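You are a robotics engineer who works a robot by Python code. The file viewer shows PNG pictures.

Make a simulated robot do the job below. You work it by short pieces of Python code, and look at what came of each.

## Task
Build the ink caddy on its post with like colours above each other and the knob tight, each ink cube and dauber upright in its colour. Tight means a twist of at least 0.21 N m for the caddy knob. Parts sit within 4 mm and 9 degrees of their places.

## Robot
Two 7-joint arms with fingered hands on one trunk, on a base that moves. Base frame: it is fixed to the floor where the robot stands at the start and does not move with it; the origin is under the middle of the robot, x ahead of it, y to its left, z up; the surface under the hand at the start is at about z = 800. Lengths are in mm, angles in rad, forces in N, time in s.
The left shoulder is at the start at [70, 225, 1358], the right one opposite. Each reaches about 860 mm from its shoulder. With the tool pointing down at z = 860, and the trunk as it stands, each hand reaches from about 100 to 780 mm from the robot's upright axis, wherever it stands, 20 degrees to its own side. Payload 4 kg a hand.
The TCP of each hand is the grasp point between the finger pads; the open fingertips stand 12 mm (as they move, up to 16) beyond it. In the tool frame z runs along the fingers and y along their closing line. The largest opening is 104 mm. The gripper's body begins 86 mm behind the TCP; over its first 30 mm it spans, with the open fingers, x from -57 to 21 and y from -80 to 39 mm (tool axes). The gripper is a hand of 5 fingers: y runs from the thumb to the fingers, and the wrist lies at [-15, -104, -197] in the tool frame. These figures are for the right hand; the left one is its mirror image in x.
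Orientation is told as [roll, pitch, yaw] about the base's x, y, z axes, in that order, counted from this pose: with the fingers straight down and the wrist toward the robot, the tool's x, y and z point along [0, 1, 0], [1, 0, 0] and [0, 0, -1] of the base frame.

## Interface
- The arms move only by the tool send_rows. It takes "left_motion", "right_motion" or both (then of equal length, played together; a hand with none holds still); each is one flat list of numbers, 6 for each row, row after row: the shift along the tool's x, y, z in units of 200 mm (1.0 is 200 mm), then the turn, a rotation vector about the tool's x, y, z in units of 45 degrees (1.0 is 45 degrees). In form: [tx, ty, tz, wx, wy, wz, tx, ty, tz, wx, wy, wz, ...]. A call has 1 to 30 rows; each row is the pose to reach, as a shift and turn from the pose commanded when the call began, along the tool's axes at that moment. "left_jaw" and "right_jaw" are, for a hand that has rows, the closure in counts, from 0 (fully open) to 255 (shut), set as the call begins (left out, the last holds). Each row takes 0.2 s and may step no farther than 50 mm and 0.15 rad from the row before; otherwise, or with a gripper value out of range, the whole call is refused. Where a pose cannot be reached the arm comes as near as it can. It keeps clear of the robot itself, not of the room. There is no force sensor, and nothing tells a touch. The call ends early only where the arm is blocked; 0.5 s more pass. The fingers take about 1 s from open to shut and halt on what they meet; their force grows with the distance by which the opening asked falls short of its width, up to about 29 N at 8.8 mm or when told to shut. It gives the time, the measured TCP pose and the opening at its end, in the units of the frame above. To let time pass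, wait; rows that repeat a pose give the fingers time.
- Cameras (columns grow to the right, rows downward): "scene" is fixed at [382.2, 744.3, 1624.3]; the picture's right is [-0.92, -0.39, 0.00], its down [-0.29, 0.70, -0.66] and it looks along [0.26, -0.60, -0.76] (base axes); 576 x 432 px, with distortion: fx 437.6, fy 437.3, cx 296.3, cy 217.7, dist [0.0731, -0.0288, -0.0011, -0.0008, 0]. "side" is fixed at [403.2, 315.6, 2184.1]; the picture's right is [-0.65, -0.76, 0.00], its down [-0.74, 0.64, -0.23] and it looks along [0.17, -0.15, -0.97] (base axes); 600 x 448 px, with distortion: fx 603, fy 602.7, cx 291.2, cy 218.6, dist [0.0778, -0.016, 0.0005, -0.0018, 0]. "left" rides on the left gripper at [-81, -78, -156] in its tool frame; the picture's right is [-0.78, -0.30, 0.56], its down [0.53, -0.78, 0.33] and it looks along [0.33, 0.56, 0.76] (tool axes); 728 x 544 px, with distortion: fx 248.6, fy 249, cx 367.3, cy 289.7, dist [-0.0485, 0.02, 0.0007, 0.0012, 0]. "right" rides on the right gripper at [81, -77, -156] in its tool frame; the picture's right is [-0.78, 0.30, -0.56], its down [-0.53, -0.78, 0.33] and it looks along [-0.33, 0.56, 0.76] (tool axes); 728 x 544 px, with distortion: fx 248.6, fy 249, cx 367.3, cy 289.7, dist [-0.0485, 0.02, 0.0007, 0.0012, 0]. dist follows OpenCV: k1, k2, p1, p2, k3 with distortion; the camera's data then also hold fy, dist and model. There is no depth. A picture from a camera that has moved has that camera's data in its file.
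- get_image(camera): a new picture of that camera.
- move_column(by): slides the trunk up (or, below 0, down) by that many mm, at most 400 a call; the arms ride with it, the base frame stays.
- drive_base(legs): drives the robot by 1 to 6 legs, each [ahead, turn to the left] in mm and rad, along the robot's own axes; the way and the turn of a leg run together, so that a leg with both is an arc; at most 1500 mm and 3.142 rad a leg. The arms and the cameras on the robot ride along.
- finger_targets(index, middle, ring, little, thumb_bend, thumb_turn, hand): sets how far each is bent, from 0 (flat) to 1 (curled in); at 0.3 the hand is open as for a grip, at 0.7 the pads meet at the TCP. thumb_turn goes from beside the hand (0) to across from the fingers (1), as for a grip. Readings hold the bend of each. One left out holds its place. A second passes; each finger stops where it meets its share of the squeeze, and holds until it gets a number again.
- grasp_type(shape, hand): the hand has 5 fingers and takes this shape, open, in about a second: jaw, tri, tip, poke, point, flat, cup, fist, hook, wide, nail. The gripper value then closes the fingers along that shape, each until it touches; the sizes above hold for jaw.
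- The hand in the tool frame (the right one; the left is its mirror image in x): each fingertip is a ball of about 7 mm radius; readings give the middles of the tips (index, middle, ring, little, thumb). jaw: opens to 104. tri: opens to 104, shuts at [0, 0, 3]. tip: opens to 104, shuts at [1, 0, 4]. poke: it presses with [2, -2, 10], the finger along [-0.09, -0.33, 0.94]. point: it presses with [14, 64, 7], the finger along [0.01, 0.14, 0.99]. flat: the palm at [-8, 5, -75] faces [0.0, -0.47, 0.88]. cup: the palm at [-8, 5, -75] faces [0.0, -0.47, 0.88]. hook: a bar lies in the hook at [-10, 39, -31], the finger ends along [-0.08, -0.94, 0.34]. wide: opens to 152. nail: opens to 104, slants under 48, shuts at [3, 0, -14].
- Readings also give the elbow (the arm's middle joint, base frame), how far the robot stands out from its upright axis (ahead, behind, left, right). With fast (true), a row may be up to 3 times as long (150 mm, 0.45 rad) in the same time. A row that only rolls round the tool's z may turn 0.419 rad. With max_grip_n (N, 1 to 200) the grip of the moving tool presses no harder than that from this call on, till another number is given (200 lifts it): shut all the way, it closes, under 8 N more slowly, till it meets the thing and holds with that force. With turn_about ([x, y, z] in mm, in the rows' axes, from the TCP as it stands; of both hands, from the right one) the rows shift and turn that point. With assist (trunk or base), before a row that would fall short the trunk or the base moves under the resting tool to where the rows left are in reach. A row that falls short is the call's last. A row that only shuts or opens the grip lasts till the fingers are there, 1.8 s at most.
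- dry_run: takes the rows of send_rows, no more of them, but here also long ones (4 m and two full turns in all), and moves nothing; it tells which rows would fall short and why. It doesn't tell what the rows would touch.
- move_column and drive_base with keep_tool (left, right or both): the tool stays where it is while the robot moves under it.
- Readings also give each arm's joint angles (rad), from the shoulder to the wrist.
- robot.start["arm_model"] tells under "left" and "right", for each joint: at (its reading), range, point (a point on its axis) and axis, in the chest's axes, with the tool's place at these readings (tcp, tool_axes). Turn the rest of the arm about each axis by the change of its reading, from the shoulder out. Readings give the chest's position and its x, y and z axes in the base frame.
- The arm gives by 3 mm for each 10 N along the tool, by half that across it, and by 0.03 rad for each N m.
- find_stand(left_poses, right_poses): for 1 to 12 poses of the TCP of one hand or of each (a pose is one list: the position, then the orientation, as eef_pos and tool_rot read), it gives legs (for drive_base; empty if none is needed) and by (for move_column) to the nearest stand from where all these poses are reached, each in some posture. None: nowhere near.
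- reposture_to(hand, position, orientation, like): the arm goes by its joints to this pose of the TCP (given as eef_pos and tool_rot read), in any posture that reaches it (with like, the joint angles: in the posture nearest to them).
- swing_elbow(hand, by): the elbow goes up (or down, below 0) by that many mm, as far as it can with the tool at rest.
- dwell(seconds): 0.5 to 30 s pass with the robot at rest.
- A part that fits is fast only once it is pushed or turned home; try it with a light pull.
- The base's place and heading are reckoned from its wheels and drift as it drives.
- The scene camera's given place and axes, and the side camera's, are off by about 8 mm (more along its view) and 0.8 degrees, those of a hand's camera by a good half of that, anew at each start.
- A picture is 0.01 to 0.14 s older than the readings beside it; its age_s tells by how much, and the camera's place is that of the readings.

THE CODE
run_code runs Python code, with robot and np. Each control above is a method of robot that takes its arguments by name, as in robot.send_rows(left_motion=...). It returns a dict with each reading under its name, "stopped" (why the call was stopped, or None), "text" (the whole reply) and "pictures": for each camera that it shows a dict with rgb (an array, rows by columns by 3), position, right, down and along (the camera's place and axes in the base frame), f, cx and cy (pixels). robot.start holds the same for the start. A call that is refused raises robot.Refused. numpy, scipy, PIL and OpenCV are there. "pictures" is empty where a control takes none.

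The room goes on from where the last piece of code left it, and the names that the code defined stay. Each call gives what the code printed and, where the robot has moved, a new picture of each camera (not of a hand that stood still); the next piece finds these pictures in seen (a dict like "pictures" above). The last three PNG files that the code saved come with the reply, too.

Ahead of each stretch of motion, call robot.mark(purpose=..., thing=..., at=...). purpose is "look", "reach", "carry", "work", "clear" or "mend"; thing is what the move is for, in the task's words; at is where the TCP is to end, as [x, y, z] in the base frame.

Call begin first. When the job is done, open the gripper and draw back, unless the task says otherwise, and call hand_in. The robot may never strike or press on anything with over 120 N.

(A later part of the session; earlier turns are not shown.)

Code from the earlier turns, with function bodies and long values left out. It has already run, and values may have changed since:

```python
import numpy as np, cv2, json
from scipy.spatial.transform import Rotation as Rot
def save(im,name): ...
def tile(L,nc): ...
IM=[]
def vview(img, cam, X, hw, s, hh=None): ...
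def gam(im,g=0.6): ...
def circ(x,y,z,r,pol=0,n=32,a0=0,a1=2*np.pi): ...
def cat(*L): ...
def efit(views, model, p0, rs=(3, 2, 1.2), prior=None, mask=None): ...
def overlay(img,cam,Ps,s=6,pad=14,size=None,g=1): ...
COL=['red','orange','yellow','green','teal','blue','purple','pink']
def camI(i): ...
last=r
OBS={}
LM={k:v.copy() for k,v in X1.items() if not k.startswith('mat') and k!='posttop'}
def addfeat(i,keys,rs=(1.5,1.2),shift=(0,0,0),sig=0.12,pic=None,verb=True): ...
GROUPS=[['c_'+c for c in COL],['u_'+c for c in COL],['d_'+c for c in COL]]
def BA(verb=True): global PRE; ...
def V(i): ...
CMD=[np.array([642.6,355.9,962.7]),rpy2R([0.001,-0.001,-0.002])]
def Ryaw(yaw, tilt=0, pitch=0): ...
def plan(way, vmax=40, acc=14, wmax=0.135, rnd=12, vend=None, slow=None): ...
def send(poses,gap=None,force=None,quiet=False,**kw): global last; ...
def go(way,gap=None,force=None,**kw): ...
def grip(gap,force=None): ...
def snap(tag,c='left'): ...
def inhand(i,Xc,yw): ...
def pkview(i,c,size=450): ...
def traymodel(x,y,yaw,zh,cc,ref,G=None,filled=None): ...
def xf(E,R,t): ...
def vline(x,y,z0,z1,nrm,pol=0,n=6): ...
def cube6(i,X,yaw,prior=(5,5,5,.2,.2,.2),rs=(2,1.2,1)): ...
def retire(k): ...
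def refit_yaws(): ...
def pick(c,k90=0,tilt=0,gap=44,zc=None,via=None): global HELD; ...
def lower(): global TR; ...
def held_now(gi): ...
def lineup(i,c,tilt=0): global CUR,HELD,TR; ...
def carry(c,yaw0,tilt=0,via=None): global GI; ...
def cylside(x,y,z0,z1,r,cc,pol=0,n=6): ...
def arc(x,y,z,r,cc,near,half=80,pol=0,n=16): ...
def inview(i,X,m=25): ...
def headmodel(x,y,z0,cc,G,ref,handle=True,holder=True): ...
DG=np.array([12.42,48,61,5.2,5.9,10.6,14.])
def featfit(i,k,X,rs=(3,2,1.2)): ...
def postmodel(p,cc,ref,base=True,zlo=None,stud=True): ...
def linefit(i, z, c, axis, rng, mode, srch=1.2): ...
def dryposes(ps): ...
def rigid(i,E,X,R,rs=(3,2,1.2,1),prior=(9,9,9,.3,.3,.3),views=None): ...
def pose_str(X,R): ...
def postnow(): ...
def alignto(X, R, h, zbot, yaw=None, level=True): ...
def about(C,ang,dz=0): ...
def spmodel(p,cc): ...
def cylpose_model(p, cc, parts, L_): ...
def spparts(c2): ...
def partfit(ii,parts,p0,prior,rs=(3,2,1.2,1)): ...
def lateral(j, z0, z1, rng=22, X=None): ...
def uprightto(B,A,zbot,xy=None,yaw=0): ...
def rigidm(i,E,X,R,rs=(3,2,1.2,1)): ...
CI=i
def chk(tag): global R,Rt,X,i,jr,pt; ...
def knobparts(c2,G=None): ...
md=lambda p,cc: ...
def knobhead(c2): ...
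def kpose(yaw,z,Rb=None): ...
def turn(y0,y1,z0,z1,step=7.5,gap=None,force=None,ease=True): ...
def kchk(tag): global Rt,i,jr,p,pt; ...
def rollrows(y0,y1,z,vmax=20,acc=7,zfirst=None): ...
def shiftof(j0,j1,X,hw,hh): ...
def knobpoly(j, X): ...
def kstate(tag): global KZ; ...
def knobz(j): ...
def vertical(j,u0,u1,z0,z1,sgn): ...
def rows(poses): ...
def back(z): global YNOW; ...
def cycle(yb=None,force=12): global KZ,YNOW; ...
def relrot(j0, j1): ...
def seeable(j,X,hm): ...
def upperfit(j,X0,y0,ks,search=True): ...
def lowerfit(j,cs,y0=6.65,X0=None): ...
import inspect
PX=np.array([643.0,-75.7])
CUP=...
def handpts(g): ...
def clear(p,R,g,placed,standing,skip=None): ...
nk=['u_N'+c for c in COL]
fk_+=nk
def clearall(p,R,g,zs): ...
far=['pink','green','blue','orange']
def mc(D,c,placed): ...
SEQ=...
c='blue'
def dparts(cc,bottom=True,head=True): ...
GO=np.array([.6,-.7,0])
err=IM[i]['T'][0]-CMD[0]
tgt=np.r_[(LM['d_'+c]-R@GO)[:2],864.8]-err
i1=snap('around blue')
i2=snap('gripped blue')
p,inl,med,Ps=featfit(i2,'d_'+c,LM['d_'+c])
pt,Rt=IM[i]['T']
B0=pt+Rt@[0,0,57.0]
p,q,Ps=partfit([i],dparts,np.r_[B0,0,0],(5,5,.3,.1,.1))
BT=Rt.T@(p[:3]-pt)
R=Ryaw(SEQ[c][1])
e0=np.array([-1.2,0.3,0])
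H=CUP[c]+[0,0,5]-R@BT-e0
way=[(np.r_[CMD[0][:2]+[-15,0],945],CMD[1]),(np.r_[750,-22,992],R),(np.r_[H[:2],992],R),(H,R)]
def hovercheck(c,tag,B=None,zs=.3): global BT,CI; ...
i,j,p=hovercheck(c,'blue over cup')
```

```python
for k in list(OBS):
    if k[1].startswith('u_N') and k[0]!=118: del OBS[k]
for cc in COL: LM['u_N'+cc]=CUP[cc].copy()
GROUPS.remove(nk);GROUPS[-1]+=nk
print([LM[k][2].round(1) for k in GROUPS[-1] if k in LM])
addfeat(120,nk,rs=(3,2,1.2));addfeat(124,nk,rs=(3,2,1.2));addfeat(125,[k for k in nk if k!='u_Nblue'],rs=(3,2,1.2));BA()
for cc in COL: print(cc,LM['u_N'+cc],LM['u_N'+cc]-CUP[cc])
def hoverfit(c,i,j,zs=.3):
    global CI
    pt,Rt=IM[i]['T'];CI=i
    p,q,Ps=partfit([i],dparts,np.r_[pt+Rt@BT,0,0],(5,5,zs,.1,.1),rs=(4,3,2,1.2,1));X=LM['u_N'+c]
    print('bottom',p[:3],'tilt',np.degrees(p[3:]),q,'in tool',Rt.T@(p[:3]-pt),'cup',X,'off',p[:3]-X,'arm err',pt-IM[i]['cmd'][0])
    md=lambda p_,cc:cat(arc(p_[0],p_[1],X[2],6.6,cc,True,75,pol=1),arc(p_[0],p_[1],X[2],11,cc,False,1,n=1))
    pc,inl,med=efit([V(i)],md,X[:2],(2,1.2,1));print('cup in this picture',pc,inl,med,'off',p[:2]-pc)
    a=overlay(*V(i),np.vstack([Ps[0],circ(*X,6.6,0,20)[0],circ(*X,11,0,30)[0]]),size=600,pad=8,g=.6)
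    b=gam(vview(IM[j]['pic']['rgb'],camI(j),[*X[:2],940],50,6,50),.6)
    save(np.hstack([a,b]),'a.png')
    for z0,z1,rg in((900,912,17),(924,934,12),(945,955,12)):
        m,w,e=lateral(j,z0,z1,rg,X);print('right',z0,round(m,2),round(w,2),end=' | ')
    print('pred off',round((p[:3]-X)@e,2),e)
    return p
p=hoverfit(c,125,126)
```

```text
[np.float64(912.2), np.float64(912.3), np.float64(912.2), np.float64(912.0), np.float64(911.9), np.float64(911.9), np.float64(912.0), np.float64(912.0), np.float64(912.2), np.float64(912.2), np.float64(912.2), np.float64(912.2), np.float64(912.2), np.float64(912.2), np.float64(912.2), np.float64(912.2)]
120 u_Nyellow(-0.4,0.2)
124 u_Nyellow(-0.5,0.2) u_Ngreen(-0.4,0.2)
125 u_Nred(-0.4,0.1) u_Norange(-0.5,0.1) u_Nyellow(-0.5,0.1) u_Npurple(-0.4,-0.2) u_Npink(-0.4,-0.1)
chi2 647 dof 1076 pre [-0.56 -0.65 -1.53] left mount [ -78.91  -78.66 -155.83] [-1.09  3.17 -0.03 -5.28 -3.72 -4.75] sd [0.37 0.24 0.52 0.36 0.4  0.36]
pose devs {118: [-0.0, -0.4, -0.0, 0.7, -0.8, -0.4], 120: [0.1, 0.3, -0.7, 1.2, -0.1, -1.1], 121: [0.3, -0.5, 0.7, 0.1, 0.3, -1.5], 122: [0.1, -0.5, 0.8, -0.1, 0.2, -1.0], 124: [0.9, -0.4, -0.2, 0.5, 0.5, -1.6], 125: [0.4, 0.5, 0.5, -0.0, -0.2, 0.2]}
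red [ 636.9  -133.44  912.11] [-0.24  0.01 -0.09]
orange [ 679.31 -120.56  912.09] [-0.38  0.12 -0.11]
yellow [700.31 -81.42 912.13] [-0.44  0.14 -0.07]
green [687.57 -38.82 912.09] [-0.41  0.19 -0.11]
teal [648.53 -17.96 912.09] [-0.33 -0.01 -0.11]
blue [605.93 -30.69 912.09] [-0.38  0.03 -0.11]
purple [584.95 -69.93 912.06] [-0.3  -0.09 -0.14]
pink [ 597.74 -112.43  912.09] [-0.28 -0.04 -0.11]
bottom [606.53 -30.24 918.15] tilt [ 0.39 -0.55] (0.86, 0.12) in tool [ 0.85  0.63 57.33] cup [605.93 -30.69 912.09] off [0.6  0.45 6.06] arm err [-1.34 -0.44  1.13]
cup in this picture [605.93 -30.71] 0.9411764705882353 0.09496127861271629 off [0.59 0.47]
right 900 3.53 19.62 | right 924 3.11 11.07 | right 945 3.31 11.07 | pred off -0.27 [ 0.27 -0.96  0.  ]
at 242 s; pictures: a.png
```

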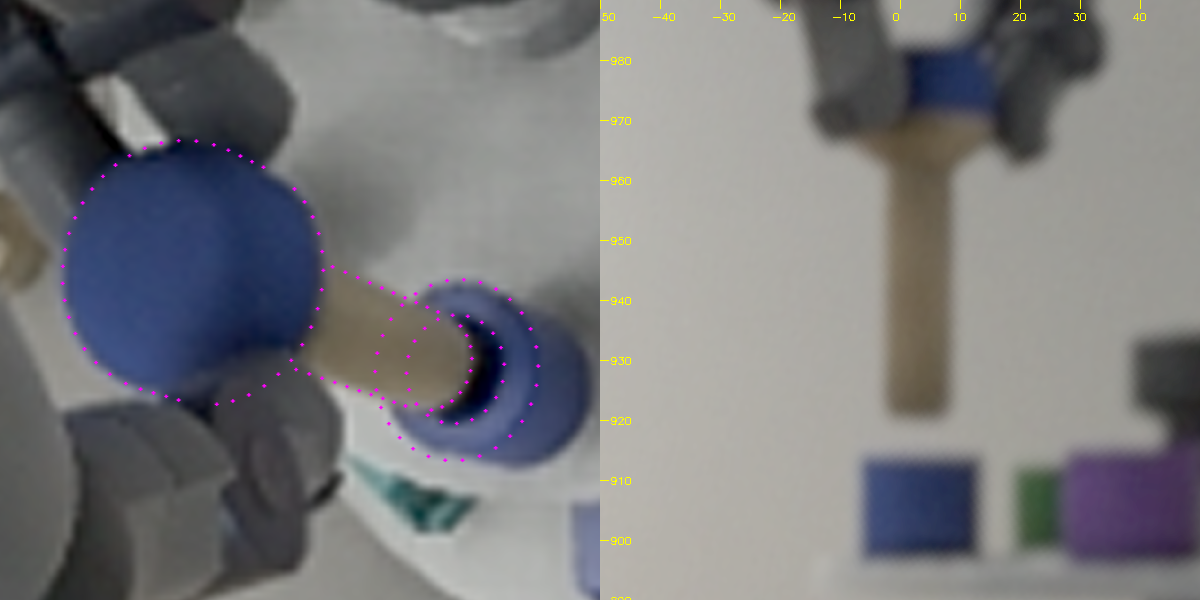

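```python
BT=IM[125]['T'][1].T@(p[:3]-IM[125]['T'][0])
d=LM['u_N'+c]-p[:3];R=CMD[1];P0_=CMD[0].copy()
go([(P0_+[d[0],d[1],-3],R),(P0_+[d[0],d[1],d[2]-3],R)],vmax=3,acc=3,rnd=1)
i=snap('blue in mouth');addfeat(i,[k for k in fk_ if k!='u_N'+c]);BA(False);j=snap('blue in mouth','right')
p=hoverfit(c,i,j,zs=3)
```

```text
t 242.7 n 4 cmd [606.42 -30.87 965.28] err [-1.82  0.47  1.22] [ 1.  2. -6.] gap 18.6 elbow [542.7, 333.9, 1185.7] chestz 1277.4 
127 d_green(1.4,-0.2) d_purple(1.3,-0.1) u_Nred(0.4,-0.1) u_Norange(0.8,-0.1) u_Nyellow(0.8,0.1) u_Npurple(0.1,0.3) u_Npink(0.2,0.0)
bottom [605.89 -29.85 909.05] tilt [-0.04 -1.04] (0.8, 0.19) in tool [ 0.88  0.41 56.4 ] cup [605.78 -30.63 912.08] off [ 0.12  0.79 -3.03] arm err [-1.14  0.3   0.17]
cup in this picture [605.14 -31.  ] 0.8235294117647058 0.22919199895235054 off [0.76 1.15]
right 900 3.64 19.6 | right 924 3.22 11.08 | right 945 3.42 11.46 | pred off -0.73 [ 0.27 -0.96  0.  ]
at 243 s; pictures: scene, left, side, a.png
```

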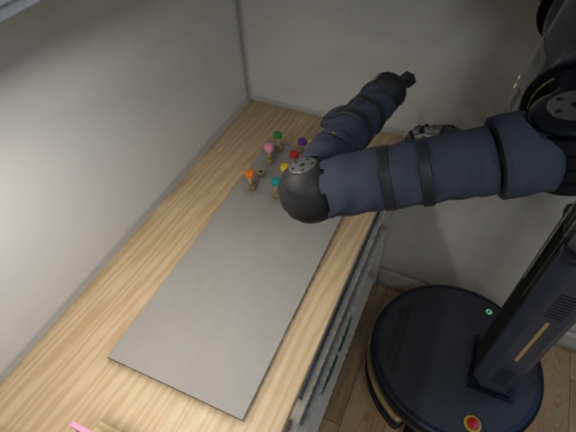

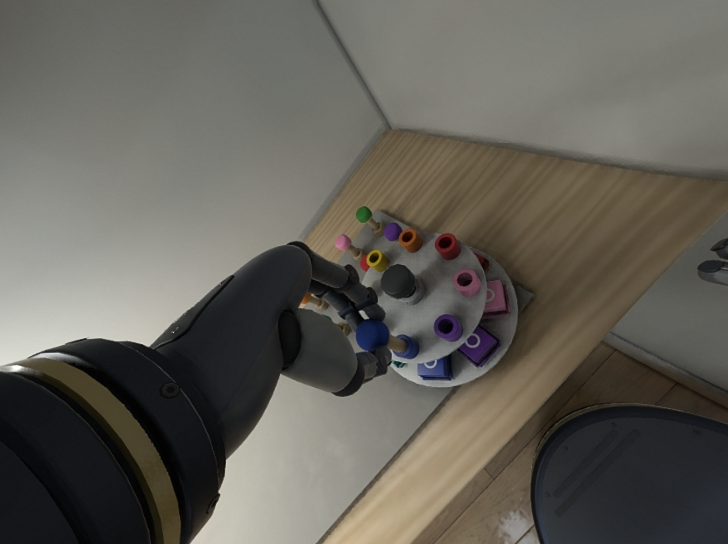

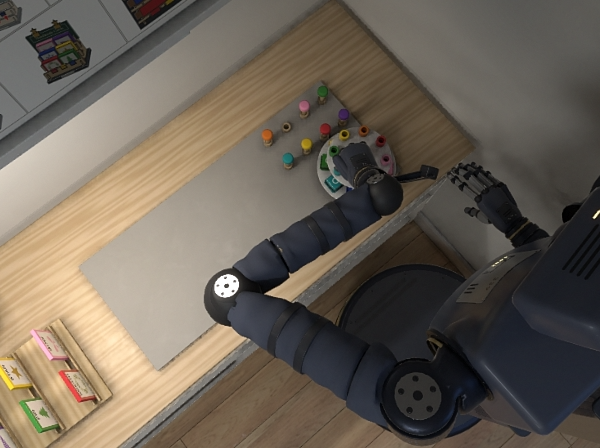

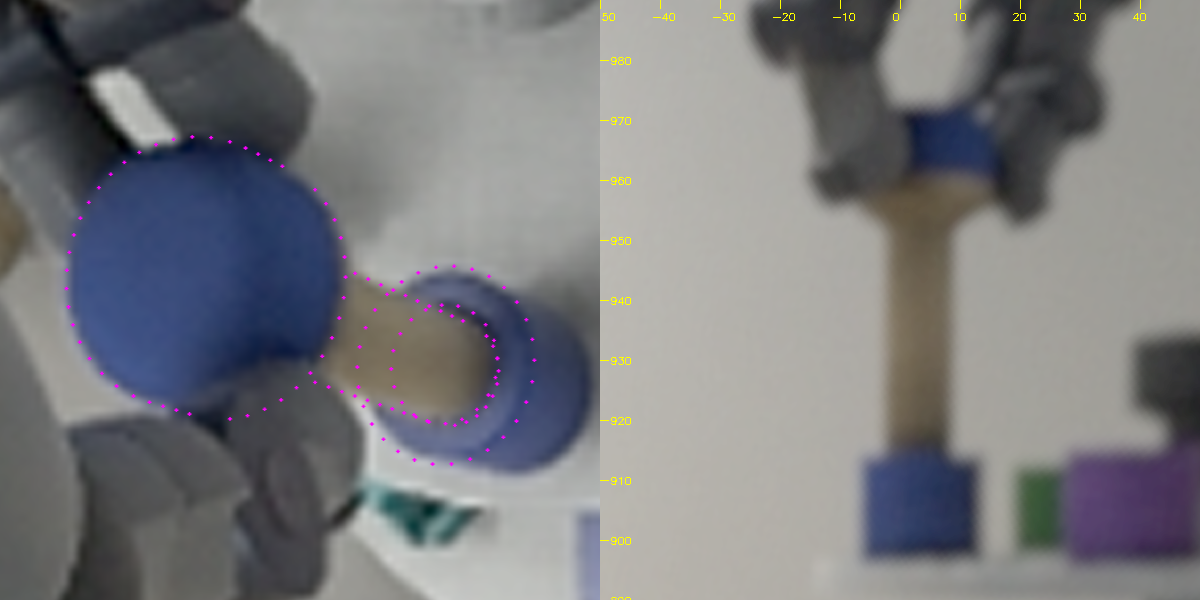

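```python
L=[]
for k,cc in((122,'yellow'),(120,'yellow'),(124,'green'),(118,'blue'),(118,'purple'),(125,'purple')):
    X=LM['u_N'+cc]
    L.append(overlay(*V(k),np.vstack([circ(*X,6.6,0,24)[0],circ(*X[:2],894,6.6,0,24)[0]]),size=400,pad=8,g=.35))
save(tile(L,3),'a.png')
print([(k,m['tag']) for k,m in enumerate(IM) if m['cam']=='left' and 60<k<80])
L=[gam(cv2.resize(IM[k]['pic']['rgb'][230:460,280:540],None,fx=2.4,fy=2.4,interpolation=cv2.INTER_CUBIC),.5) for k in range(62,70) if IM[k]['cam']=='left'][:4]
save(tile(L,2),'b.png')
```

```text
[(62, 'spacer released'), (64, 'at hub S open'), (65, 'grip hub S'), (66, 'tray S lifted'), (67, 'tray S over post'), (69, 'tray S on stud'), (71, 'tray S on square'), (73, 'tray S nudged'), (75, 'tray S released'), (78, 'at knob open'), (79, 'grip knob')]
at 243 s; pictures: a.png, b.png
```

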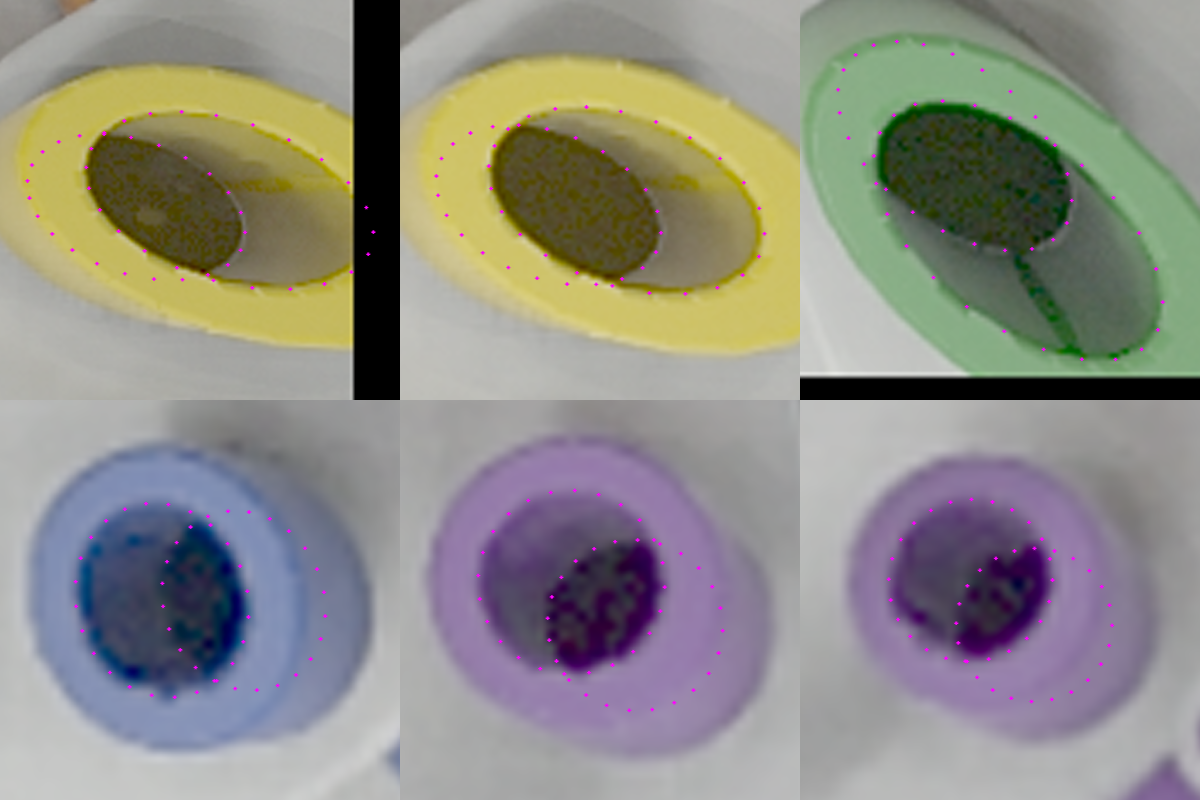

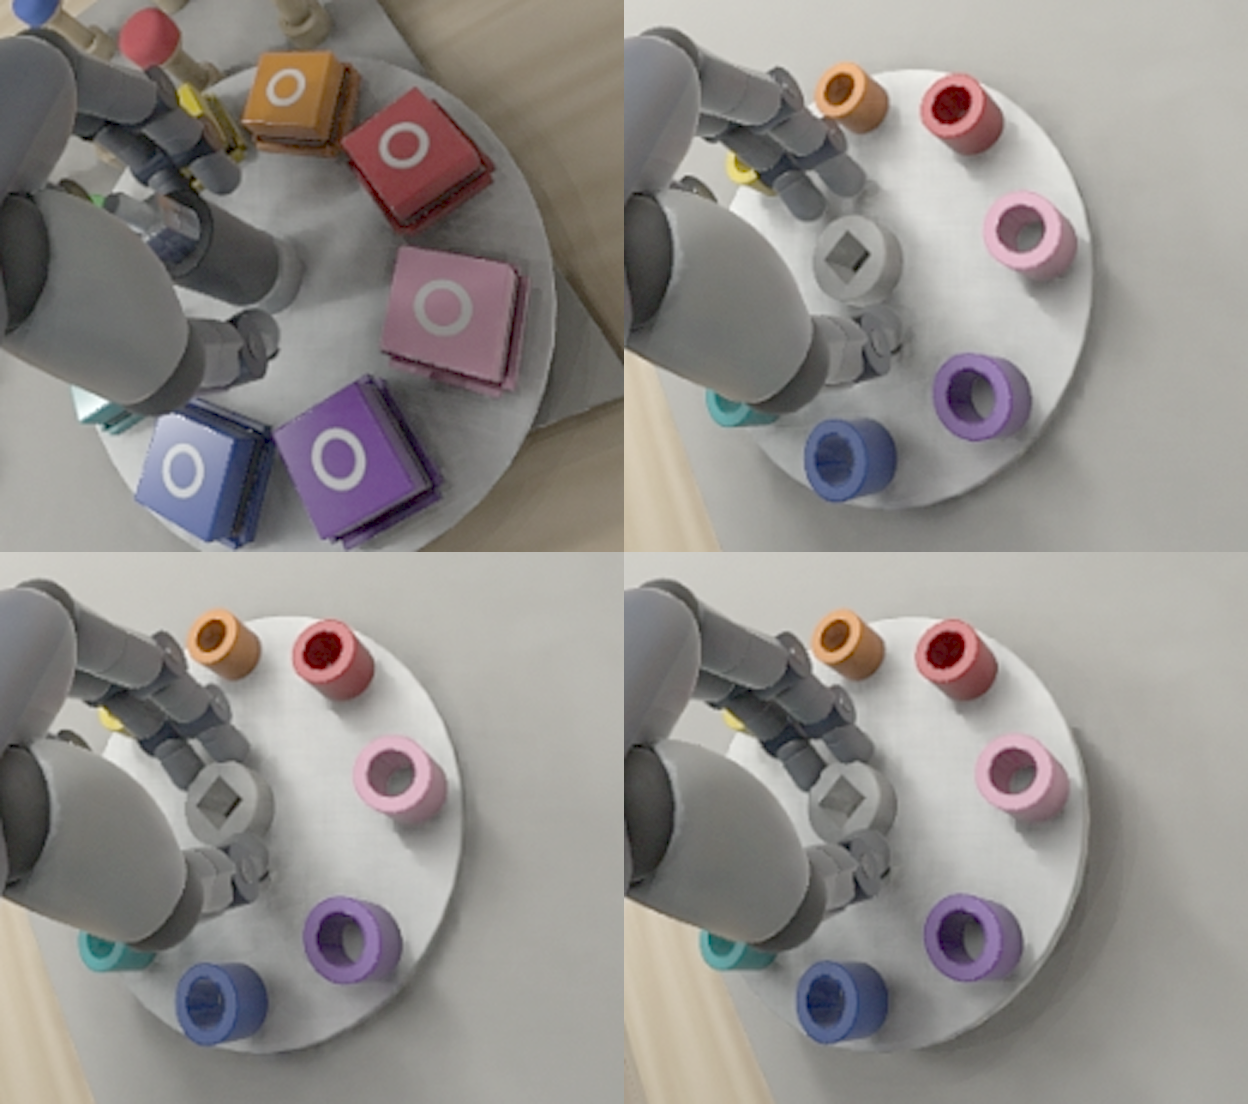

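```python
go([(CMD[0]+[0,-0.3,-15.3],R)],vmax=5,acc=4,slow=(3,2))
i=snap('blue seated');addfeat(i,[k for k in fk_ if k!='u_N'+c]);BA(False);j=snap('blue seated','right')
pt,Rt=IM[i]['T'];print('tool',pt,pt-CMD[0],'bottom by grip',pt+Rt@BT)
p,q,Ps=partfit([i],lambda cc:dparts(cc,False),np.r_[pt+Rt@BT,0,0],(.3,.3,3,.01,.01));print(p,q)
X=LM['u_N'+c]
save(np.hstack([overlay(*V(i),np.vstack([Ps[0],circ(*X,6.6,0,20)[0],circ(*X,11,0,30)[0]]),size=600,pad=8,g=.6),gam(vview(IM[j]['pic']['rgb'],camI(j),[*X[:2],930],50,6,50),.6)]),'a.png')
```

```text
t 244.2 n 5 cmd [606.42 -31.17 949.98] err [-1.22  1.07  1.02] [-2.  1. -6.] gap 19.1 elbow [539.4, 331.4, 1175.9] chestz 1277.4 
129 d_green(-0.0,0.7) d_purple(-0.0,0.7) u_Nred(0.3,0.7) u_Norange(0.2,0.8) u_Nyellow(0.1,0.7) u_Npurple(0.2,0.6) u_Npink(0.2,0.7)
tool [605.14 -30.59 951.09] [-1.28  0.58  1.11] bottom by grip [606.06 -30.07 893.76]
[606.07 -30.08 894.36  -0.    -0.  ] (0.83, 0.16)
at 244 s; pictures: scene, left, side, a.png
```

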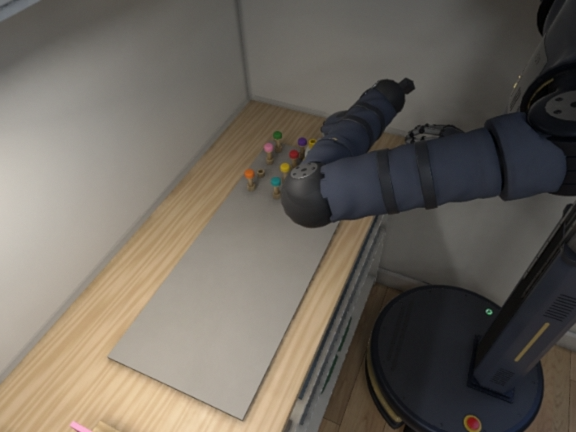

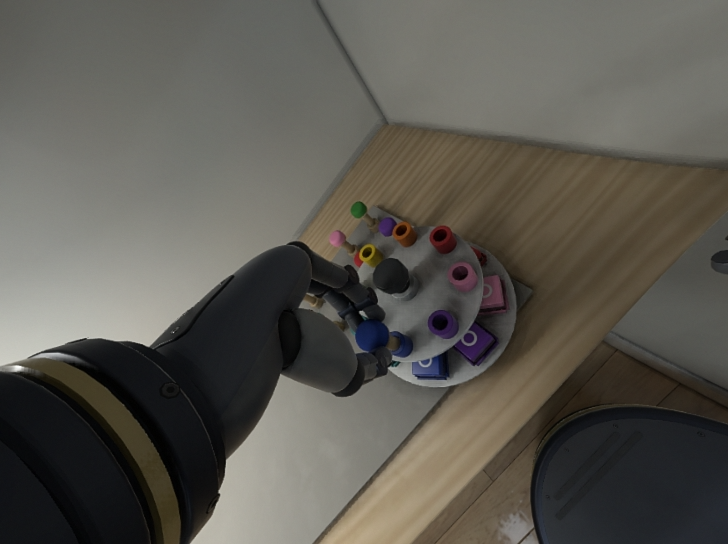

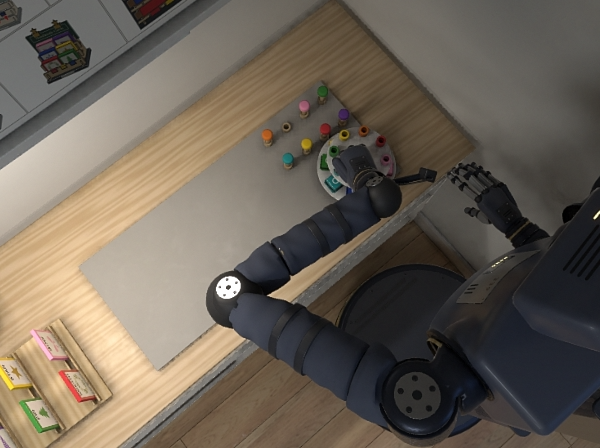

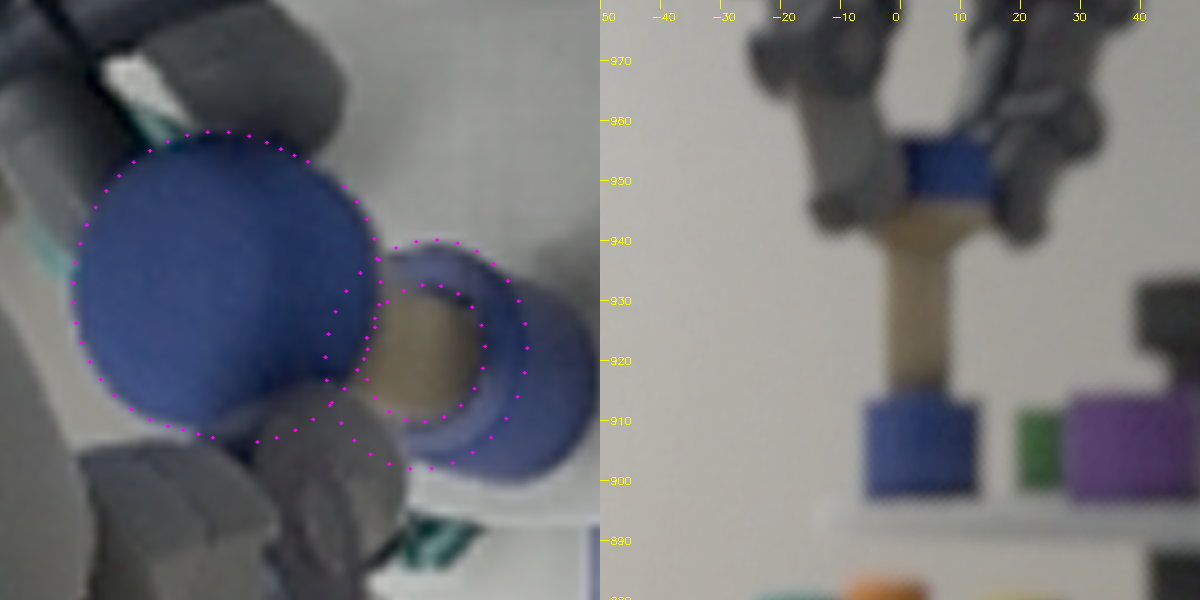

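```python
X=LM['d_orange']
robot.mark(purpose='clear',thing='blue dauber',at=[606,-31,980])
grip(37,10)
i=snap('blue released');addfeat(i,[k for k in fk_ if k!='u_N'+c]);BA(False);j=snap('blue released','right');X=LM['u_N'+c]
p,q,Ps=partfit([i],lambda cc:dparts(cc,False),np.r_[X[:2],894.2,0,0],(.3,.3,.3,.1,.1));print(p,q,np.degrees(p[3:]))
save(np.hstack([overlay(*V(i),np.vstack([Ps[0],circ(*X,6.6,0,20)[0],circ(*X,11,0,30)[0]]),size=600,pad=8,g=.6),gam(vview(IM[j]['pic']['rgb'],camI(j),[*X[:2],930],50,6,50),.6)]),'a.png')
_hp=handpts
def handpts2(g):
    B=[(x,y,z,10) for x in np.linspace(-14,48,5) for y in np.linspace(-45,35,6) for z in(-70,-90)]+[(x,y,z,10) for x in np.linspace(-11,47,5) for y in(-70,-58) for z in(-92,-110)]
    return np.vstack([_hp(g),B])
def obst():
    O={'knob':(*PX,15.5,906,933),'tray':(*PX,72,890,894.5),'low':(*PX,93,810,851)}
    for c in COL: O['cup '+c]=(*CUP[c][:2],11,894,912.2);O['head '+c]=(*CUP[c][:2],13,935,954.5);O['d '+c]=(*LM['d_'+c][:2],12.4,807,867.3)
    return O
def distall(P,r_):
    out={}
    for k,(x,y,r,z0,z1) in obst().items():
        dr=np.clip(np.hypot(P[:,0]-x,P[:,1]-y)-r,0,None);dz=np.clip(np.maximum(P[:,2]-z1,z0-P[:,2]),0,None);out[k]=(np.hypot(dr,dz)-r_).min()
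    return out
def clearall(p,R,g,zs):
    H=handpts2(g);return distall(np.vstack([np.r_[p[:2],z]+H[:,:3]@R.T for z in zs]),np.tile(H[:,3],len(zs)))
YS=np.arange(-110,1,10)
PK={(c_,y):clearall(LM['d_'+c_],Ryaw(y),37,np.arange(864.5,990,5.)) for c_ in COL for y in YS if not(c_ in far and y<-60)}
PL={(c_,y):clearall(CUP[c_],Ryaw(y),32,np.arange(951,990,5.)) for c_ in COL for y in YS}
def order(done,y0):
    S={(frozenset(done),y0):(0,[])}
    for n in range(8-len(done)):
        N={}
        for (s_,y0),(co,path) in S.items():
            for c in COL:
                if c in s_: continue
                A=[(y,mc(PK[c,y],c,s_)) for y in YS if (c,y) in PK];B=[(y,mc(PL[c,y],c,s_)) for y in YS]
                for y1,m1 in A:
                    if m1[0]<4: continue
                    for y2,m2 in B:
                        if m2[0]<2.5: continue
                        cc=co+abs(y1-y0)*.5+abs(y2-y1)+10*max(0,11-m1[0])+10*max(0,10-m2[0])+(5 if y2>-15 else 0);k=(s_|{c},y2)
                        if k not in N or cc<N[k][0]: N[k]=(cc,path+[(c,int(y1),int(y2),float(round(m1[0],1)),m1[1],float(round(m2[0],1)),m2[1])])
        S=N
    b=min(S.values());print(b[0]);[print(x) for x in b[1]];return b[1]
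ORD=order(['blue'],-22)
```

```text
t 245.7 n 1 cmd [606.42 -31.17 949.98] err [-1.22  0.87 -0.28] [ 1.  2. -6.] gap 38.0 elbow [540.3, 332.5, 1175.2] chestz 1277.4 
131 d_green(1.2,0.7) u_Nred(1.1,0.6) u_Norange(1.3,0.7) u_Nyellow(1.2,0.8) u_Npurple(0.9,0.6) u_Npink(1.0,0.5)
[606.06 -30.59 894.62  -0.01   0.01] (0.85, 0.12) [-0.31  0.42]
156.7662427557891
('green', -60, -60, 13.5, 'd pink', 26.6, 'cup yellow')
('purple', -80, -70, 6.6, 'd red', 12.3, 'head blue')
('yellow', -30, -30, 13.5, 'low', 9.9, 'head green')
('pink', -30, -30, 29.6, 'd red', 9.9, 'head purple')
('orange', -40, -40, 34.1, 'd teal', 15.4, 'knob')
('red', -80, -80, 8.7, 'low', 13.9, 'head pink')
('teal', -90, -90, 35.1, 'low', 10.2, 'head green')
at 246 s; pictures: scene, left, side, a.png
```

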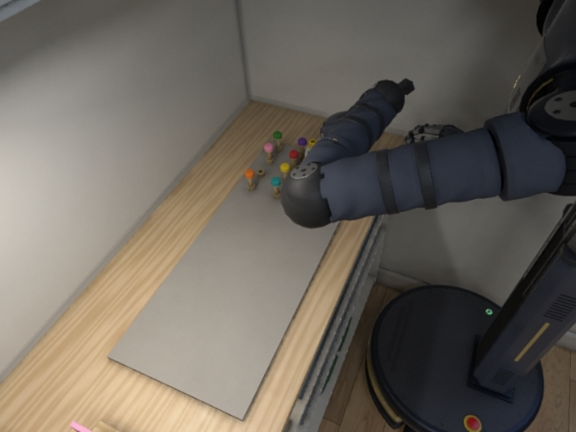

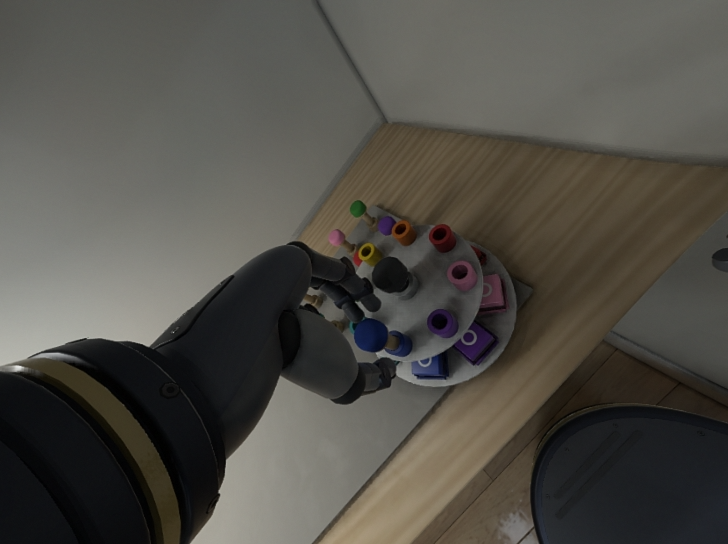

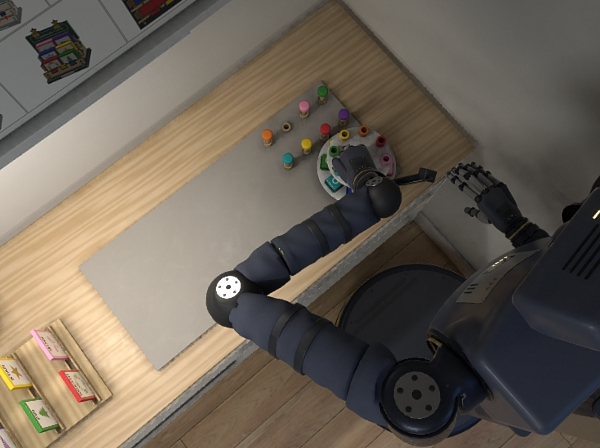

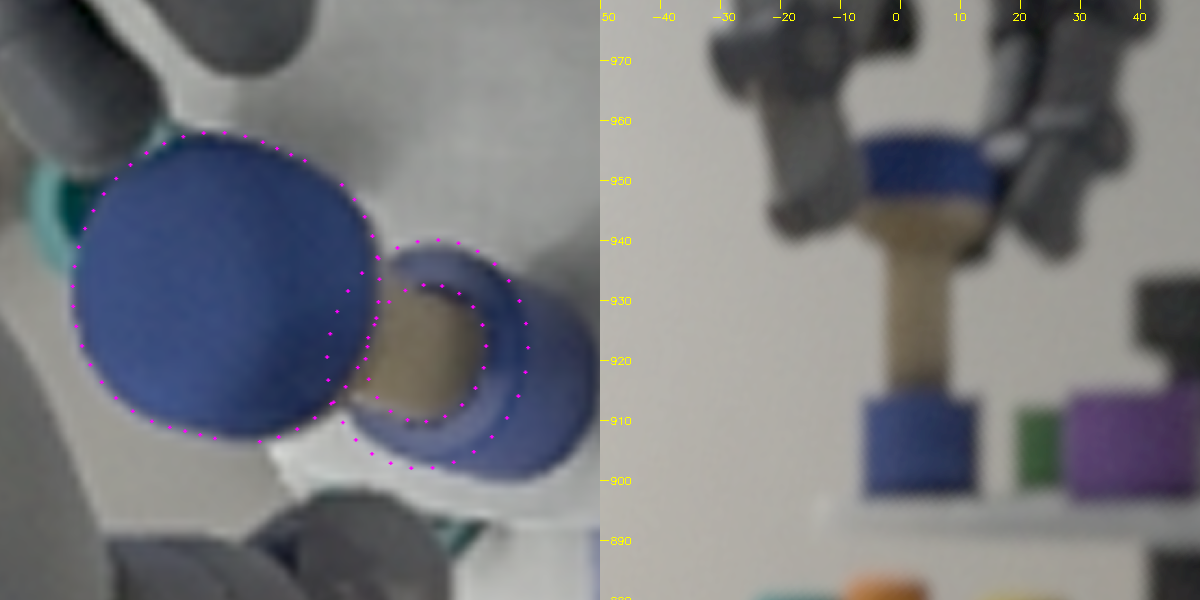

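```python
placed=['blue'];SEQ={x[0]:(x[1],x[2]) for x in ORD};GO=np.array([.3,-1.5,0]);EP=np.array([-.7,-.3,-.3])
def pathclear(ps,g,c_,held=False,ign=()):
    ps=[tuple(CMD)]+list(ps);H=handpts2(g);best=(99,)
    if held: H=np.vstack([H,[(*(BT*[1,1,0]),z,6) for z in np.linspace(10,BT[2]-4,8)]])
    for n,(a,b) in enumerate(zip(ps[:-1],ps[1:])):
        P=np.vstack([a[0]+t*(b[0]-a[0])+H[:,:3]@(b[1] if t>.5 else a[1]).T for t in(.25,.5,.75,1)]);D=distall(P,np.tile(H[:,3],4))
        for k,v in D.items():
            if k in ign or k in('d '+c_,'head '+c_) or(k.startswith('head') and k[5:] not in placed) or(k.startswith('d ') and k[2:] in placed): continue
            if k=='head '+placed[-1] and not held and np.linalg.norm(b[0][:2]-CUP[placed[-1]][:2])<4: continue
            if k=='cup '+c_ and held and np.linalg.norm(b[0][:2]-CUP[c_][:2])<4: continue
            if v<best[0]: best=(round(float(v),1),k,n,b[0].round(0))
    return best
def reachplan(c,zc=985,zm=935,back=25):
    X=LM['d_'+c];R=Ryaw(SEQ[c][0]);T=np.r_[(X-R@GO)[:2],864.8]-EP;u=T[:2]-CMD[0][:2];dist=np.linalg.norm(u);u/=dist
    mid=np.r_[T[:2]-u*back,zc-5];Rm=Rot.from_rotvec(Rot.from_matrix(R@CMD[1].T).as_rotvec()*.9).as_matrix()@CMD[1]
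    way=[(np.r_[CMD[0][:2],zc],CMD[1]),(mid,Rm),(np.r_[T[:2],zm],R),(T,R)]
    ps=plan(way,slow=(18,9),rnd=10);print('rows',len(ps),'clear',pathclear(ps,38,c));return ps,T,R
def reach(c,**kw):
    ps,T,R=reachplan(c,**kw);assert pathclear(ps,38,c)[0]>3;assert dryposes(ps)
    robot.mark(purpose='reach',thing=c+' dauber',at=T.round(1).tolist());send(ps,gap=38,force=10)
    i=snap('around '+c);retire('d_'+c);addfeat(i,fk_,rs=(3,2,1.2));BA(False)
    p,inl,med,Ps=featfit(i,'d_'+c,LM['d_'+c],rs=(4,3,2,1.2));pt,Rt=IM[i]['T'];h=Rt.T@(np.r_[p[:2],861.2]-pt)
    print('head in tool',h,round(inl,2),round(med,2),'moved',p-LM['d_'+c][:2],'tool',pt,'arm err',pt-CMD[0],'joints',last['left_joint angles'])
    save(overlay(*V(i),Ps,size=600,pad=45,g=.6),'a.png');return h
c='green';h=reach(c,back=50)
```

```text
rows 13 clear (13.2, 'knob', 0, array([606., -31., 958.]))
every row is in reach

t 249.3 n 13 cmd [ 826.14 -130.95  865.1 ] err [ 0.06 -0.35  1.2 ] [-5.  2.  2.] gap 39.1 elbow [537.7, 124.3, 1155.1] chestz 1276.9 
133 d_red(0.7,0.1) d_purple(1.0,-0.3) u_Nyellow(0.4,0.1)
head in tool [-0.46 -1.07  3.86] 0.96 0.11 moved [-0.06 -0.18] tool [ 825.85 -130.67  865.06] arm err [-0.29  0.29 -0.04] joints [1.161, -0.236, -1.408, 0.367, 1.566, -0.724, -0.63]
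at 249 s; pictures: scene, left, side, a.png
```

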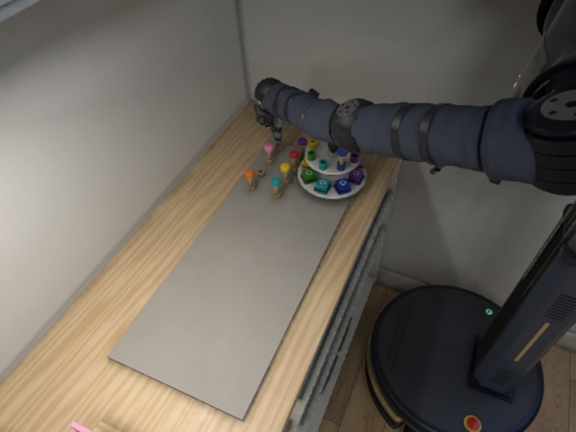

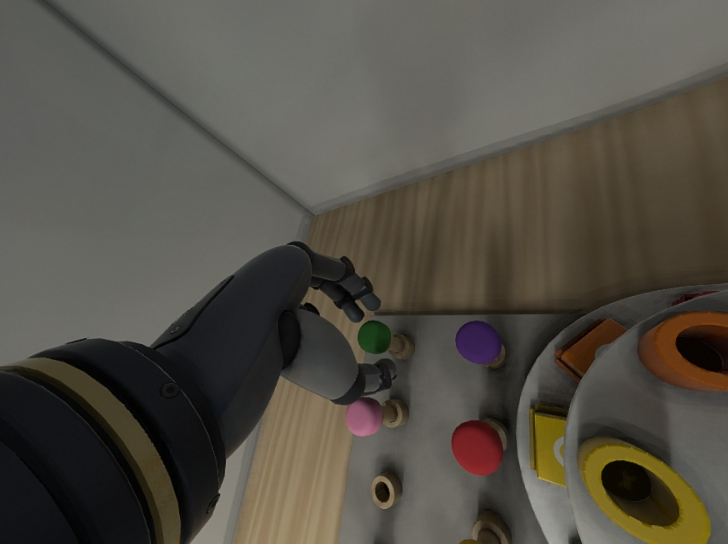

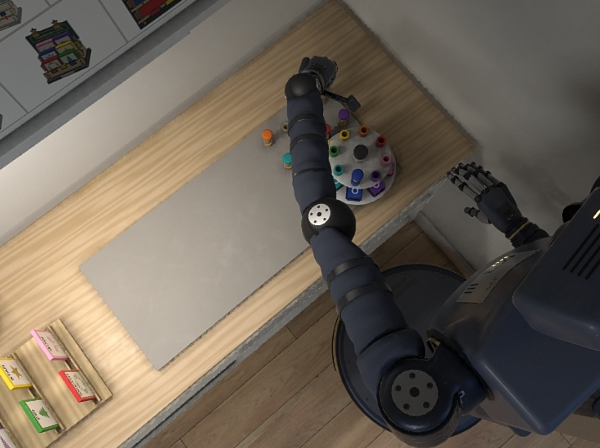

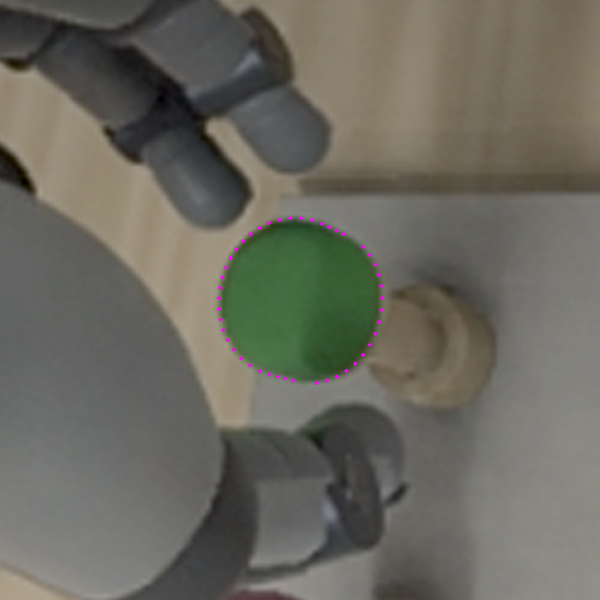

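```python
def carryplan(c,zc=992,hz=4.0,way_mid=None):
    R=Ryaw(SEQ[c][1]);X=LM['u_N'+c];H=X+[0,0,hz]-R@BT-E0;p0=CMD[0];u=H[:2]-p0[:2];dist=np.linalg.norm(u);u/=dist
    a=plan([(p0+[0,0,18],CMD[1])],vmax=9,acc=6)
    way=[(p0+[0,0,75],CMD[1]),(np.r_[p0[:2]+u*min(30,dist*.2),zc],CMD[1])]+(way_mid or [])+[(np.r_[H[:2],zc],R),(H,R)]
    ps=plan(way,slow=(8,5),rnd=10)
    # ease out of the holder: first rows are short
    ps=[(p0+[0,0,4],CMD[1])]+ps
    print('rows',len(ps),'first steps',[round(float(q[0][2]-p0[2]),1) for q in ps[:4]],'clear',pathclear(ps,22,c,True));return ps,H,R
def pickcarry(c,h,**kw):
    global BT
    BT=np.array([.3,0,h[2]+54.2])
    ps,H,R=carryplan(c,**kw);assert pathclear(ps,22,c,True)[0]>3;assert dryposes(ps+[(H-[0,0,24],R)])
    r=grip(0,10);assert 16<r['left_finger_gap']<24
    i=snap('gripped '+c)
    robot.mark(purpose='carry',thing=c+' dauber',at=(H-[0,0,22]).round(1).tolist());send(ps)
    i=snap(c+' over cup');addfeat(i,[k for k in fk_ if k!='u_N'+c],rs=(3,2,1.2));BA(False);j=snap(c+' over cup','right')
    return i,j,hoverfit(c,i,j)
E0=np.array([-1.2,0.2,0.6])
i,j,p=pickcarry(c,h)
```

```text
Traceback (most recent call last):
  File "code98", line 19, in <module>
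    i,j,p=pickcarry(c,h)
          ~~~~~~~~~^^^^^
  File "code98", line 12, in pickcarry
    ps,H,R=carryplan(c,**kw);assert pathclear(ps,22,c,True)[0]>3;assert dryposes(ps+[(H-[0,0,24],R)])
           ~~~~~~~~~^^^^^^^^
  File "code98", line 8, in carryplan
    print('rows',len(ps),'first steps',[round(float(q[0][2]-p0[2]),1) for q in ps[:4]],'clear',pathclear(ps,22,c,True));return ps,H,R
                                                                                               ~~~~~~~~~^^^^^^^^^^^^^^
  File "code97", line 4, in pathclear
    if held: H=np.vstack([H,[(*(BT*[1,1,0]),z,6) for z in np.linspace(10,BT[2]-4,8)]])
               ~~~~~~~~~^^^^^^^^^^^^^^^^^^^^^^^^^^^^^^^^^^^^^^^^^^^^^^^^^^^^^^^^^^^^^^
ValueError: all the input array dimensions except for the concatenation axis must match exactly, but along dimension 1, the array at index 0 has size 4 and the array at index 1 has size 5
at 249 s; pictures: none, as the robot has not moved
```

```python
src=inspect.getsource(pathclear).replace("(*(BT*[1,1,0]),z,6)","(BT[0],BT[1],z,6)");exec(src)
def carryplan(c,zc=992,hz=4.0,way_mid=None):
    R=Ryaw(SEQ[c][1]);X=LM['u_N'+c];H=X+[0,0,hz]-R@BT-E0;p0=CMD[0].copy();u=H[:2]-p0[:2];dist=np.linalg.norm(u);u/=dist
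    way=[(p0+[0,0,80],CMD[1]),(np.r_[p0[:2]+u*min(20,dist*.15),zc],CMD[1])]+(way_mid or [])+[(np.r_[H[:2],zc],R),(H,R)]
    CMD[0]=p0+[0,0,7];ps=[(p0+[0,0,2],CMD[1]),(p0+[0,0,7],CMD[1])]+plan(way,slow=(8,5),rnd=10);CMD[0]=p0
    print('rows',len(ps),'first steps',[round(float(q[0][2]-p0[2]),1) for q in ps[:4]],'clear',pathclear(ps,22,c,True));return ps,H,R
i,j,p=pickcarry(c,h)
```

```text
rows 13 first steps [2.0, 7.0, 14.9, 36.8] clear (18.6, 'd pink', 0, array([ 826., -131.,  867.]))
every row is in reach

t 251.2 n 1 cmd [ 826.14 -130.95  865.1 ] err [ 0.16 -0.45  0.9 ] [-5.  2.  2.] gap 19.6 elbow [534.9, 128.8, 1156.4] chestz 1276.9 
t 254.2 n 13 cmd [688.53 -39.14 973.61] err [0.27 1.34 0.29] [-5.  2.  2.] gap 19.3 elbow [546.1, 350.4, 1214.4] chestz 1277.4 
135 d_teal(-0.4,-1.0) d_purple(0.6,-0.7) u_Nred(0.7,-0.7) u_Norange(0.6,-0.8) u_Nyellow(0.6,-0.7) u_Nteal(0.4,-0.7) u_Npurple(0.6,-0.7) u_Npink(0.6,-0.6)
bottom [688.91 -35.79 916.24] tilt [ 0.48 -3.97] (0.79, 0.17) in tool [ 1.16 -0.93 58.16] cup [687.6  -38.82 912.14] off [1.31 3.03 4.1 ] arm err [0.04 2.06 0.79]
cup in this picture [687.75 -38.77] 0.8235294117647058 0.048591929195716026 off [1.17 2.98]
right 900 -9.65 -6.92 | right 924 1.29 10.04 | right 945 2.69 10.22 | pred off -2.71 [ 0.2  -0.98  0.  ]
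at 254 s; pictures: scene, left, side, a.png
```

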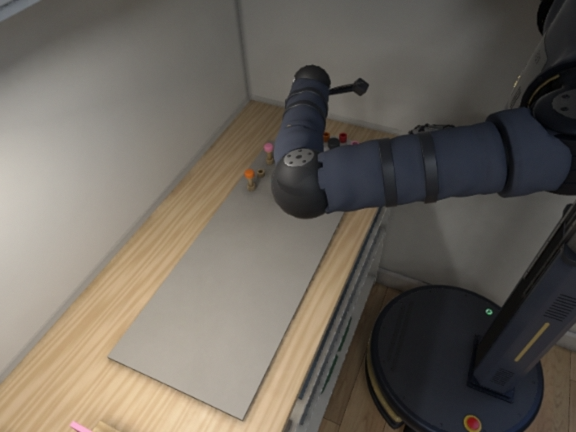

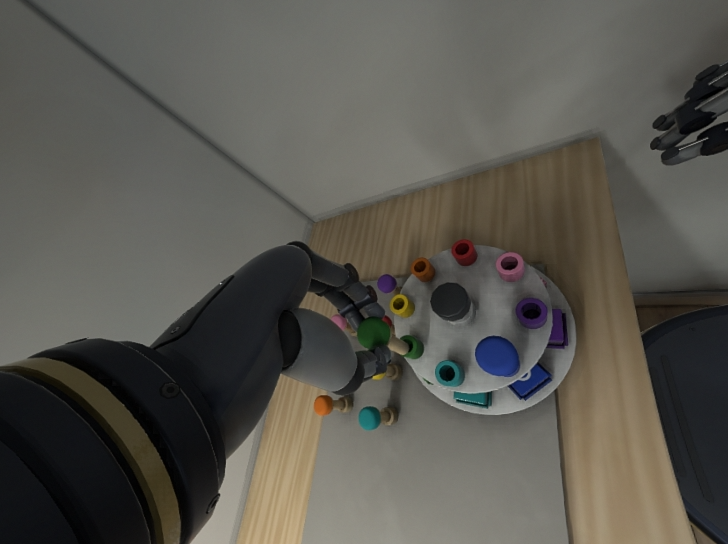

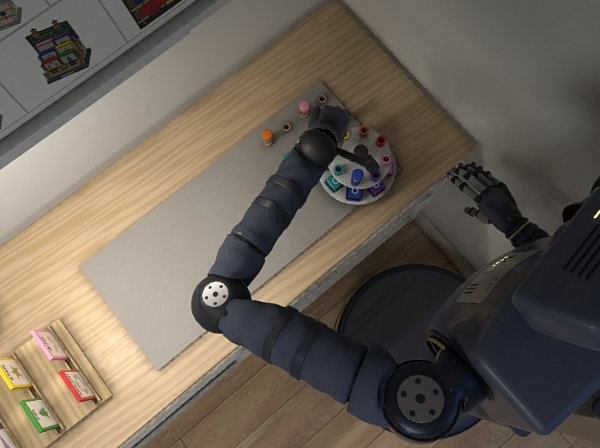

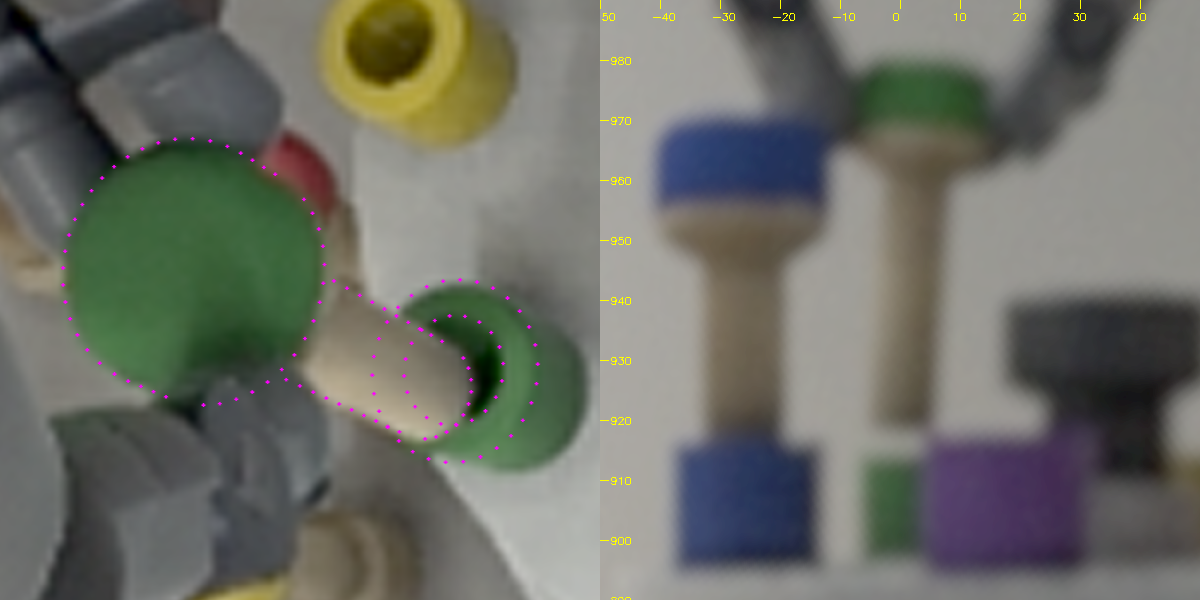

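```python
def align(c,p,hz=2.0,tiltmin=1.3):
    global BT
    pt,Rt=IM[CI]['T'];BT=Rt.T@(p[:3]-pt);X=LM['u_N'+c]
    A=np.r_[p[3:5],1.] if np.degrees(np.hypot(*p[3:5]))>tiltmin else np.array([0,0,1.])
    return uprightto(p[:3],A,X[2]+hz,X[:2])
def look(c,tag,zs=.3):
    i=snap(c+' '+tag);addfeat(i,[k for k in fk_ if k!='u_N'+c],rs=(3,2,1.2),verb=False);BA(False);j=snap(c+' '+tag,'right')
    return i,j,hoverfit(c,i,j,zs)
T=align(c,p);go([T],vmax=4,acc=3,wmax=.035)
i,j,p=look(c,'aligned')
```

```text
t 256.1 n 4 cmd [686.73 -38.14 971.45] err [-1.83  0.34 -0.95] [-2. -1. -1.] gap 19.3 elbow [533.9, 363.1, 1203.9] chestz 1277.4 
bottom [687.47 -39.84 913.9 ] tilt [-0.58 -0.05] (0.8, 0.19) in tool [ 1.16 -0.97 57.8 ] cup [687.6  -38.82 912.11] off [-0.13 -1.02  1.8 ] arm err [-0.33  0.96  0.19]
cup in this picture [687.41 -38.98] 0.8235294117647058 0.057974514266064155 off [ 0.06 -0.86]
right 900 -9.73 -6.84 | right 924 4.05 10.42 | right 945 3.87 10.77 | pred off 0.97 [ 0.2  -0.98  0.  ]
at 256 s; pictures: scene, left, side, a.png
```

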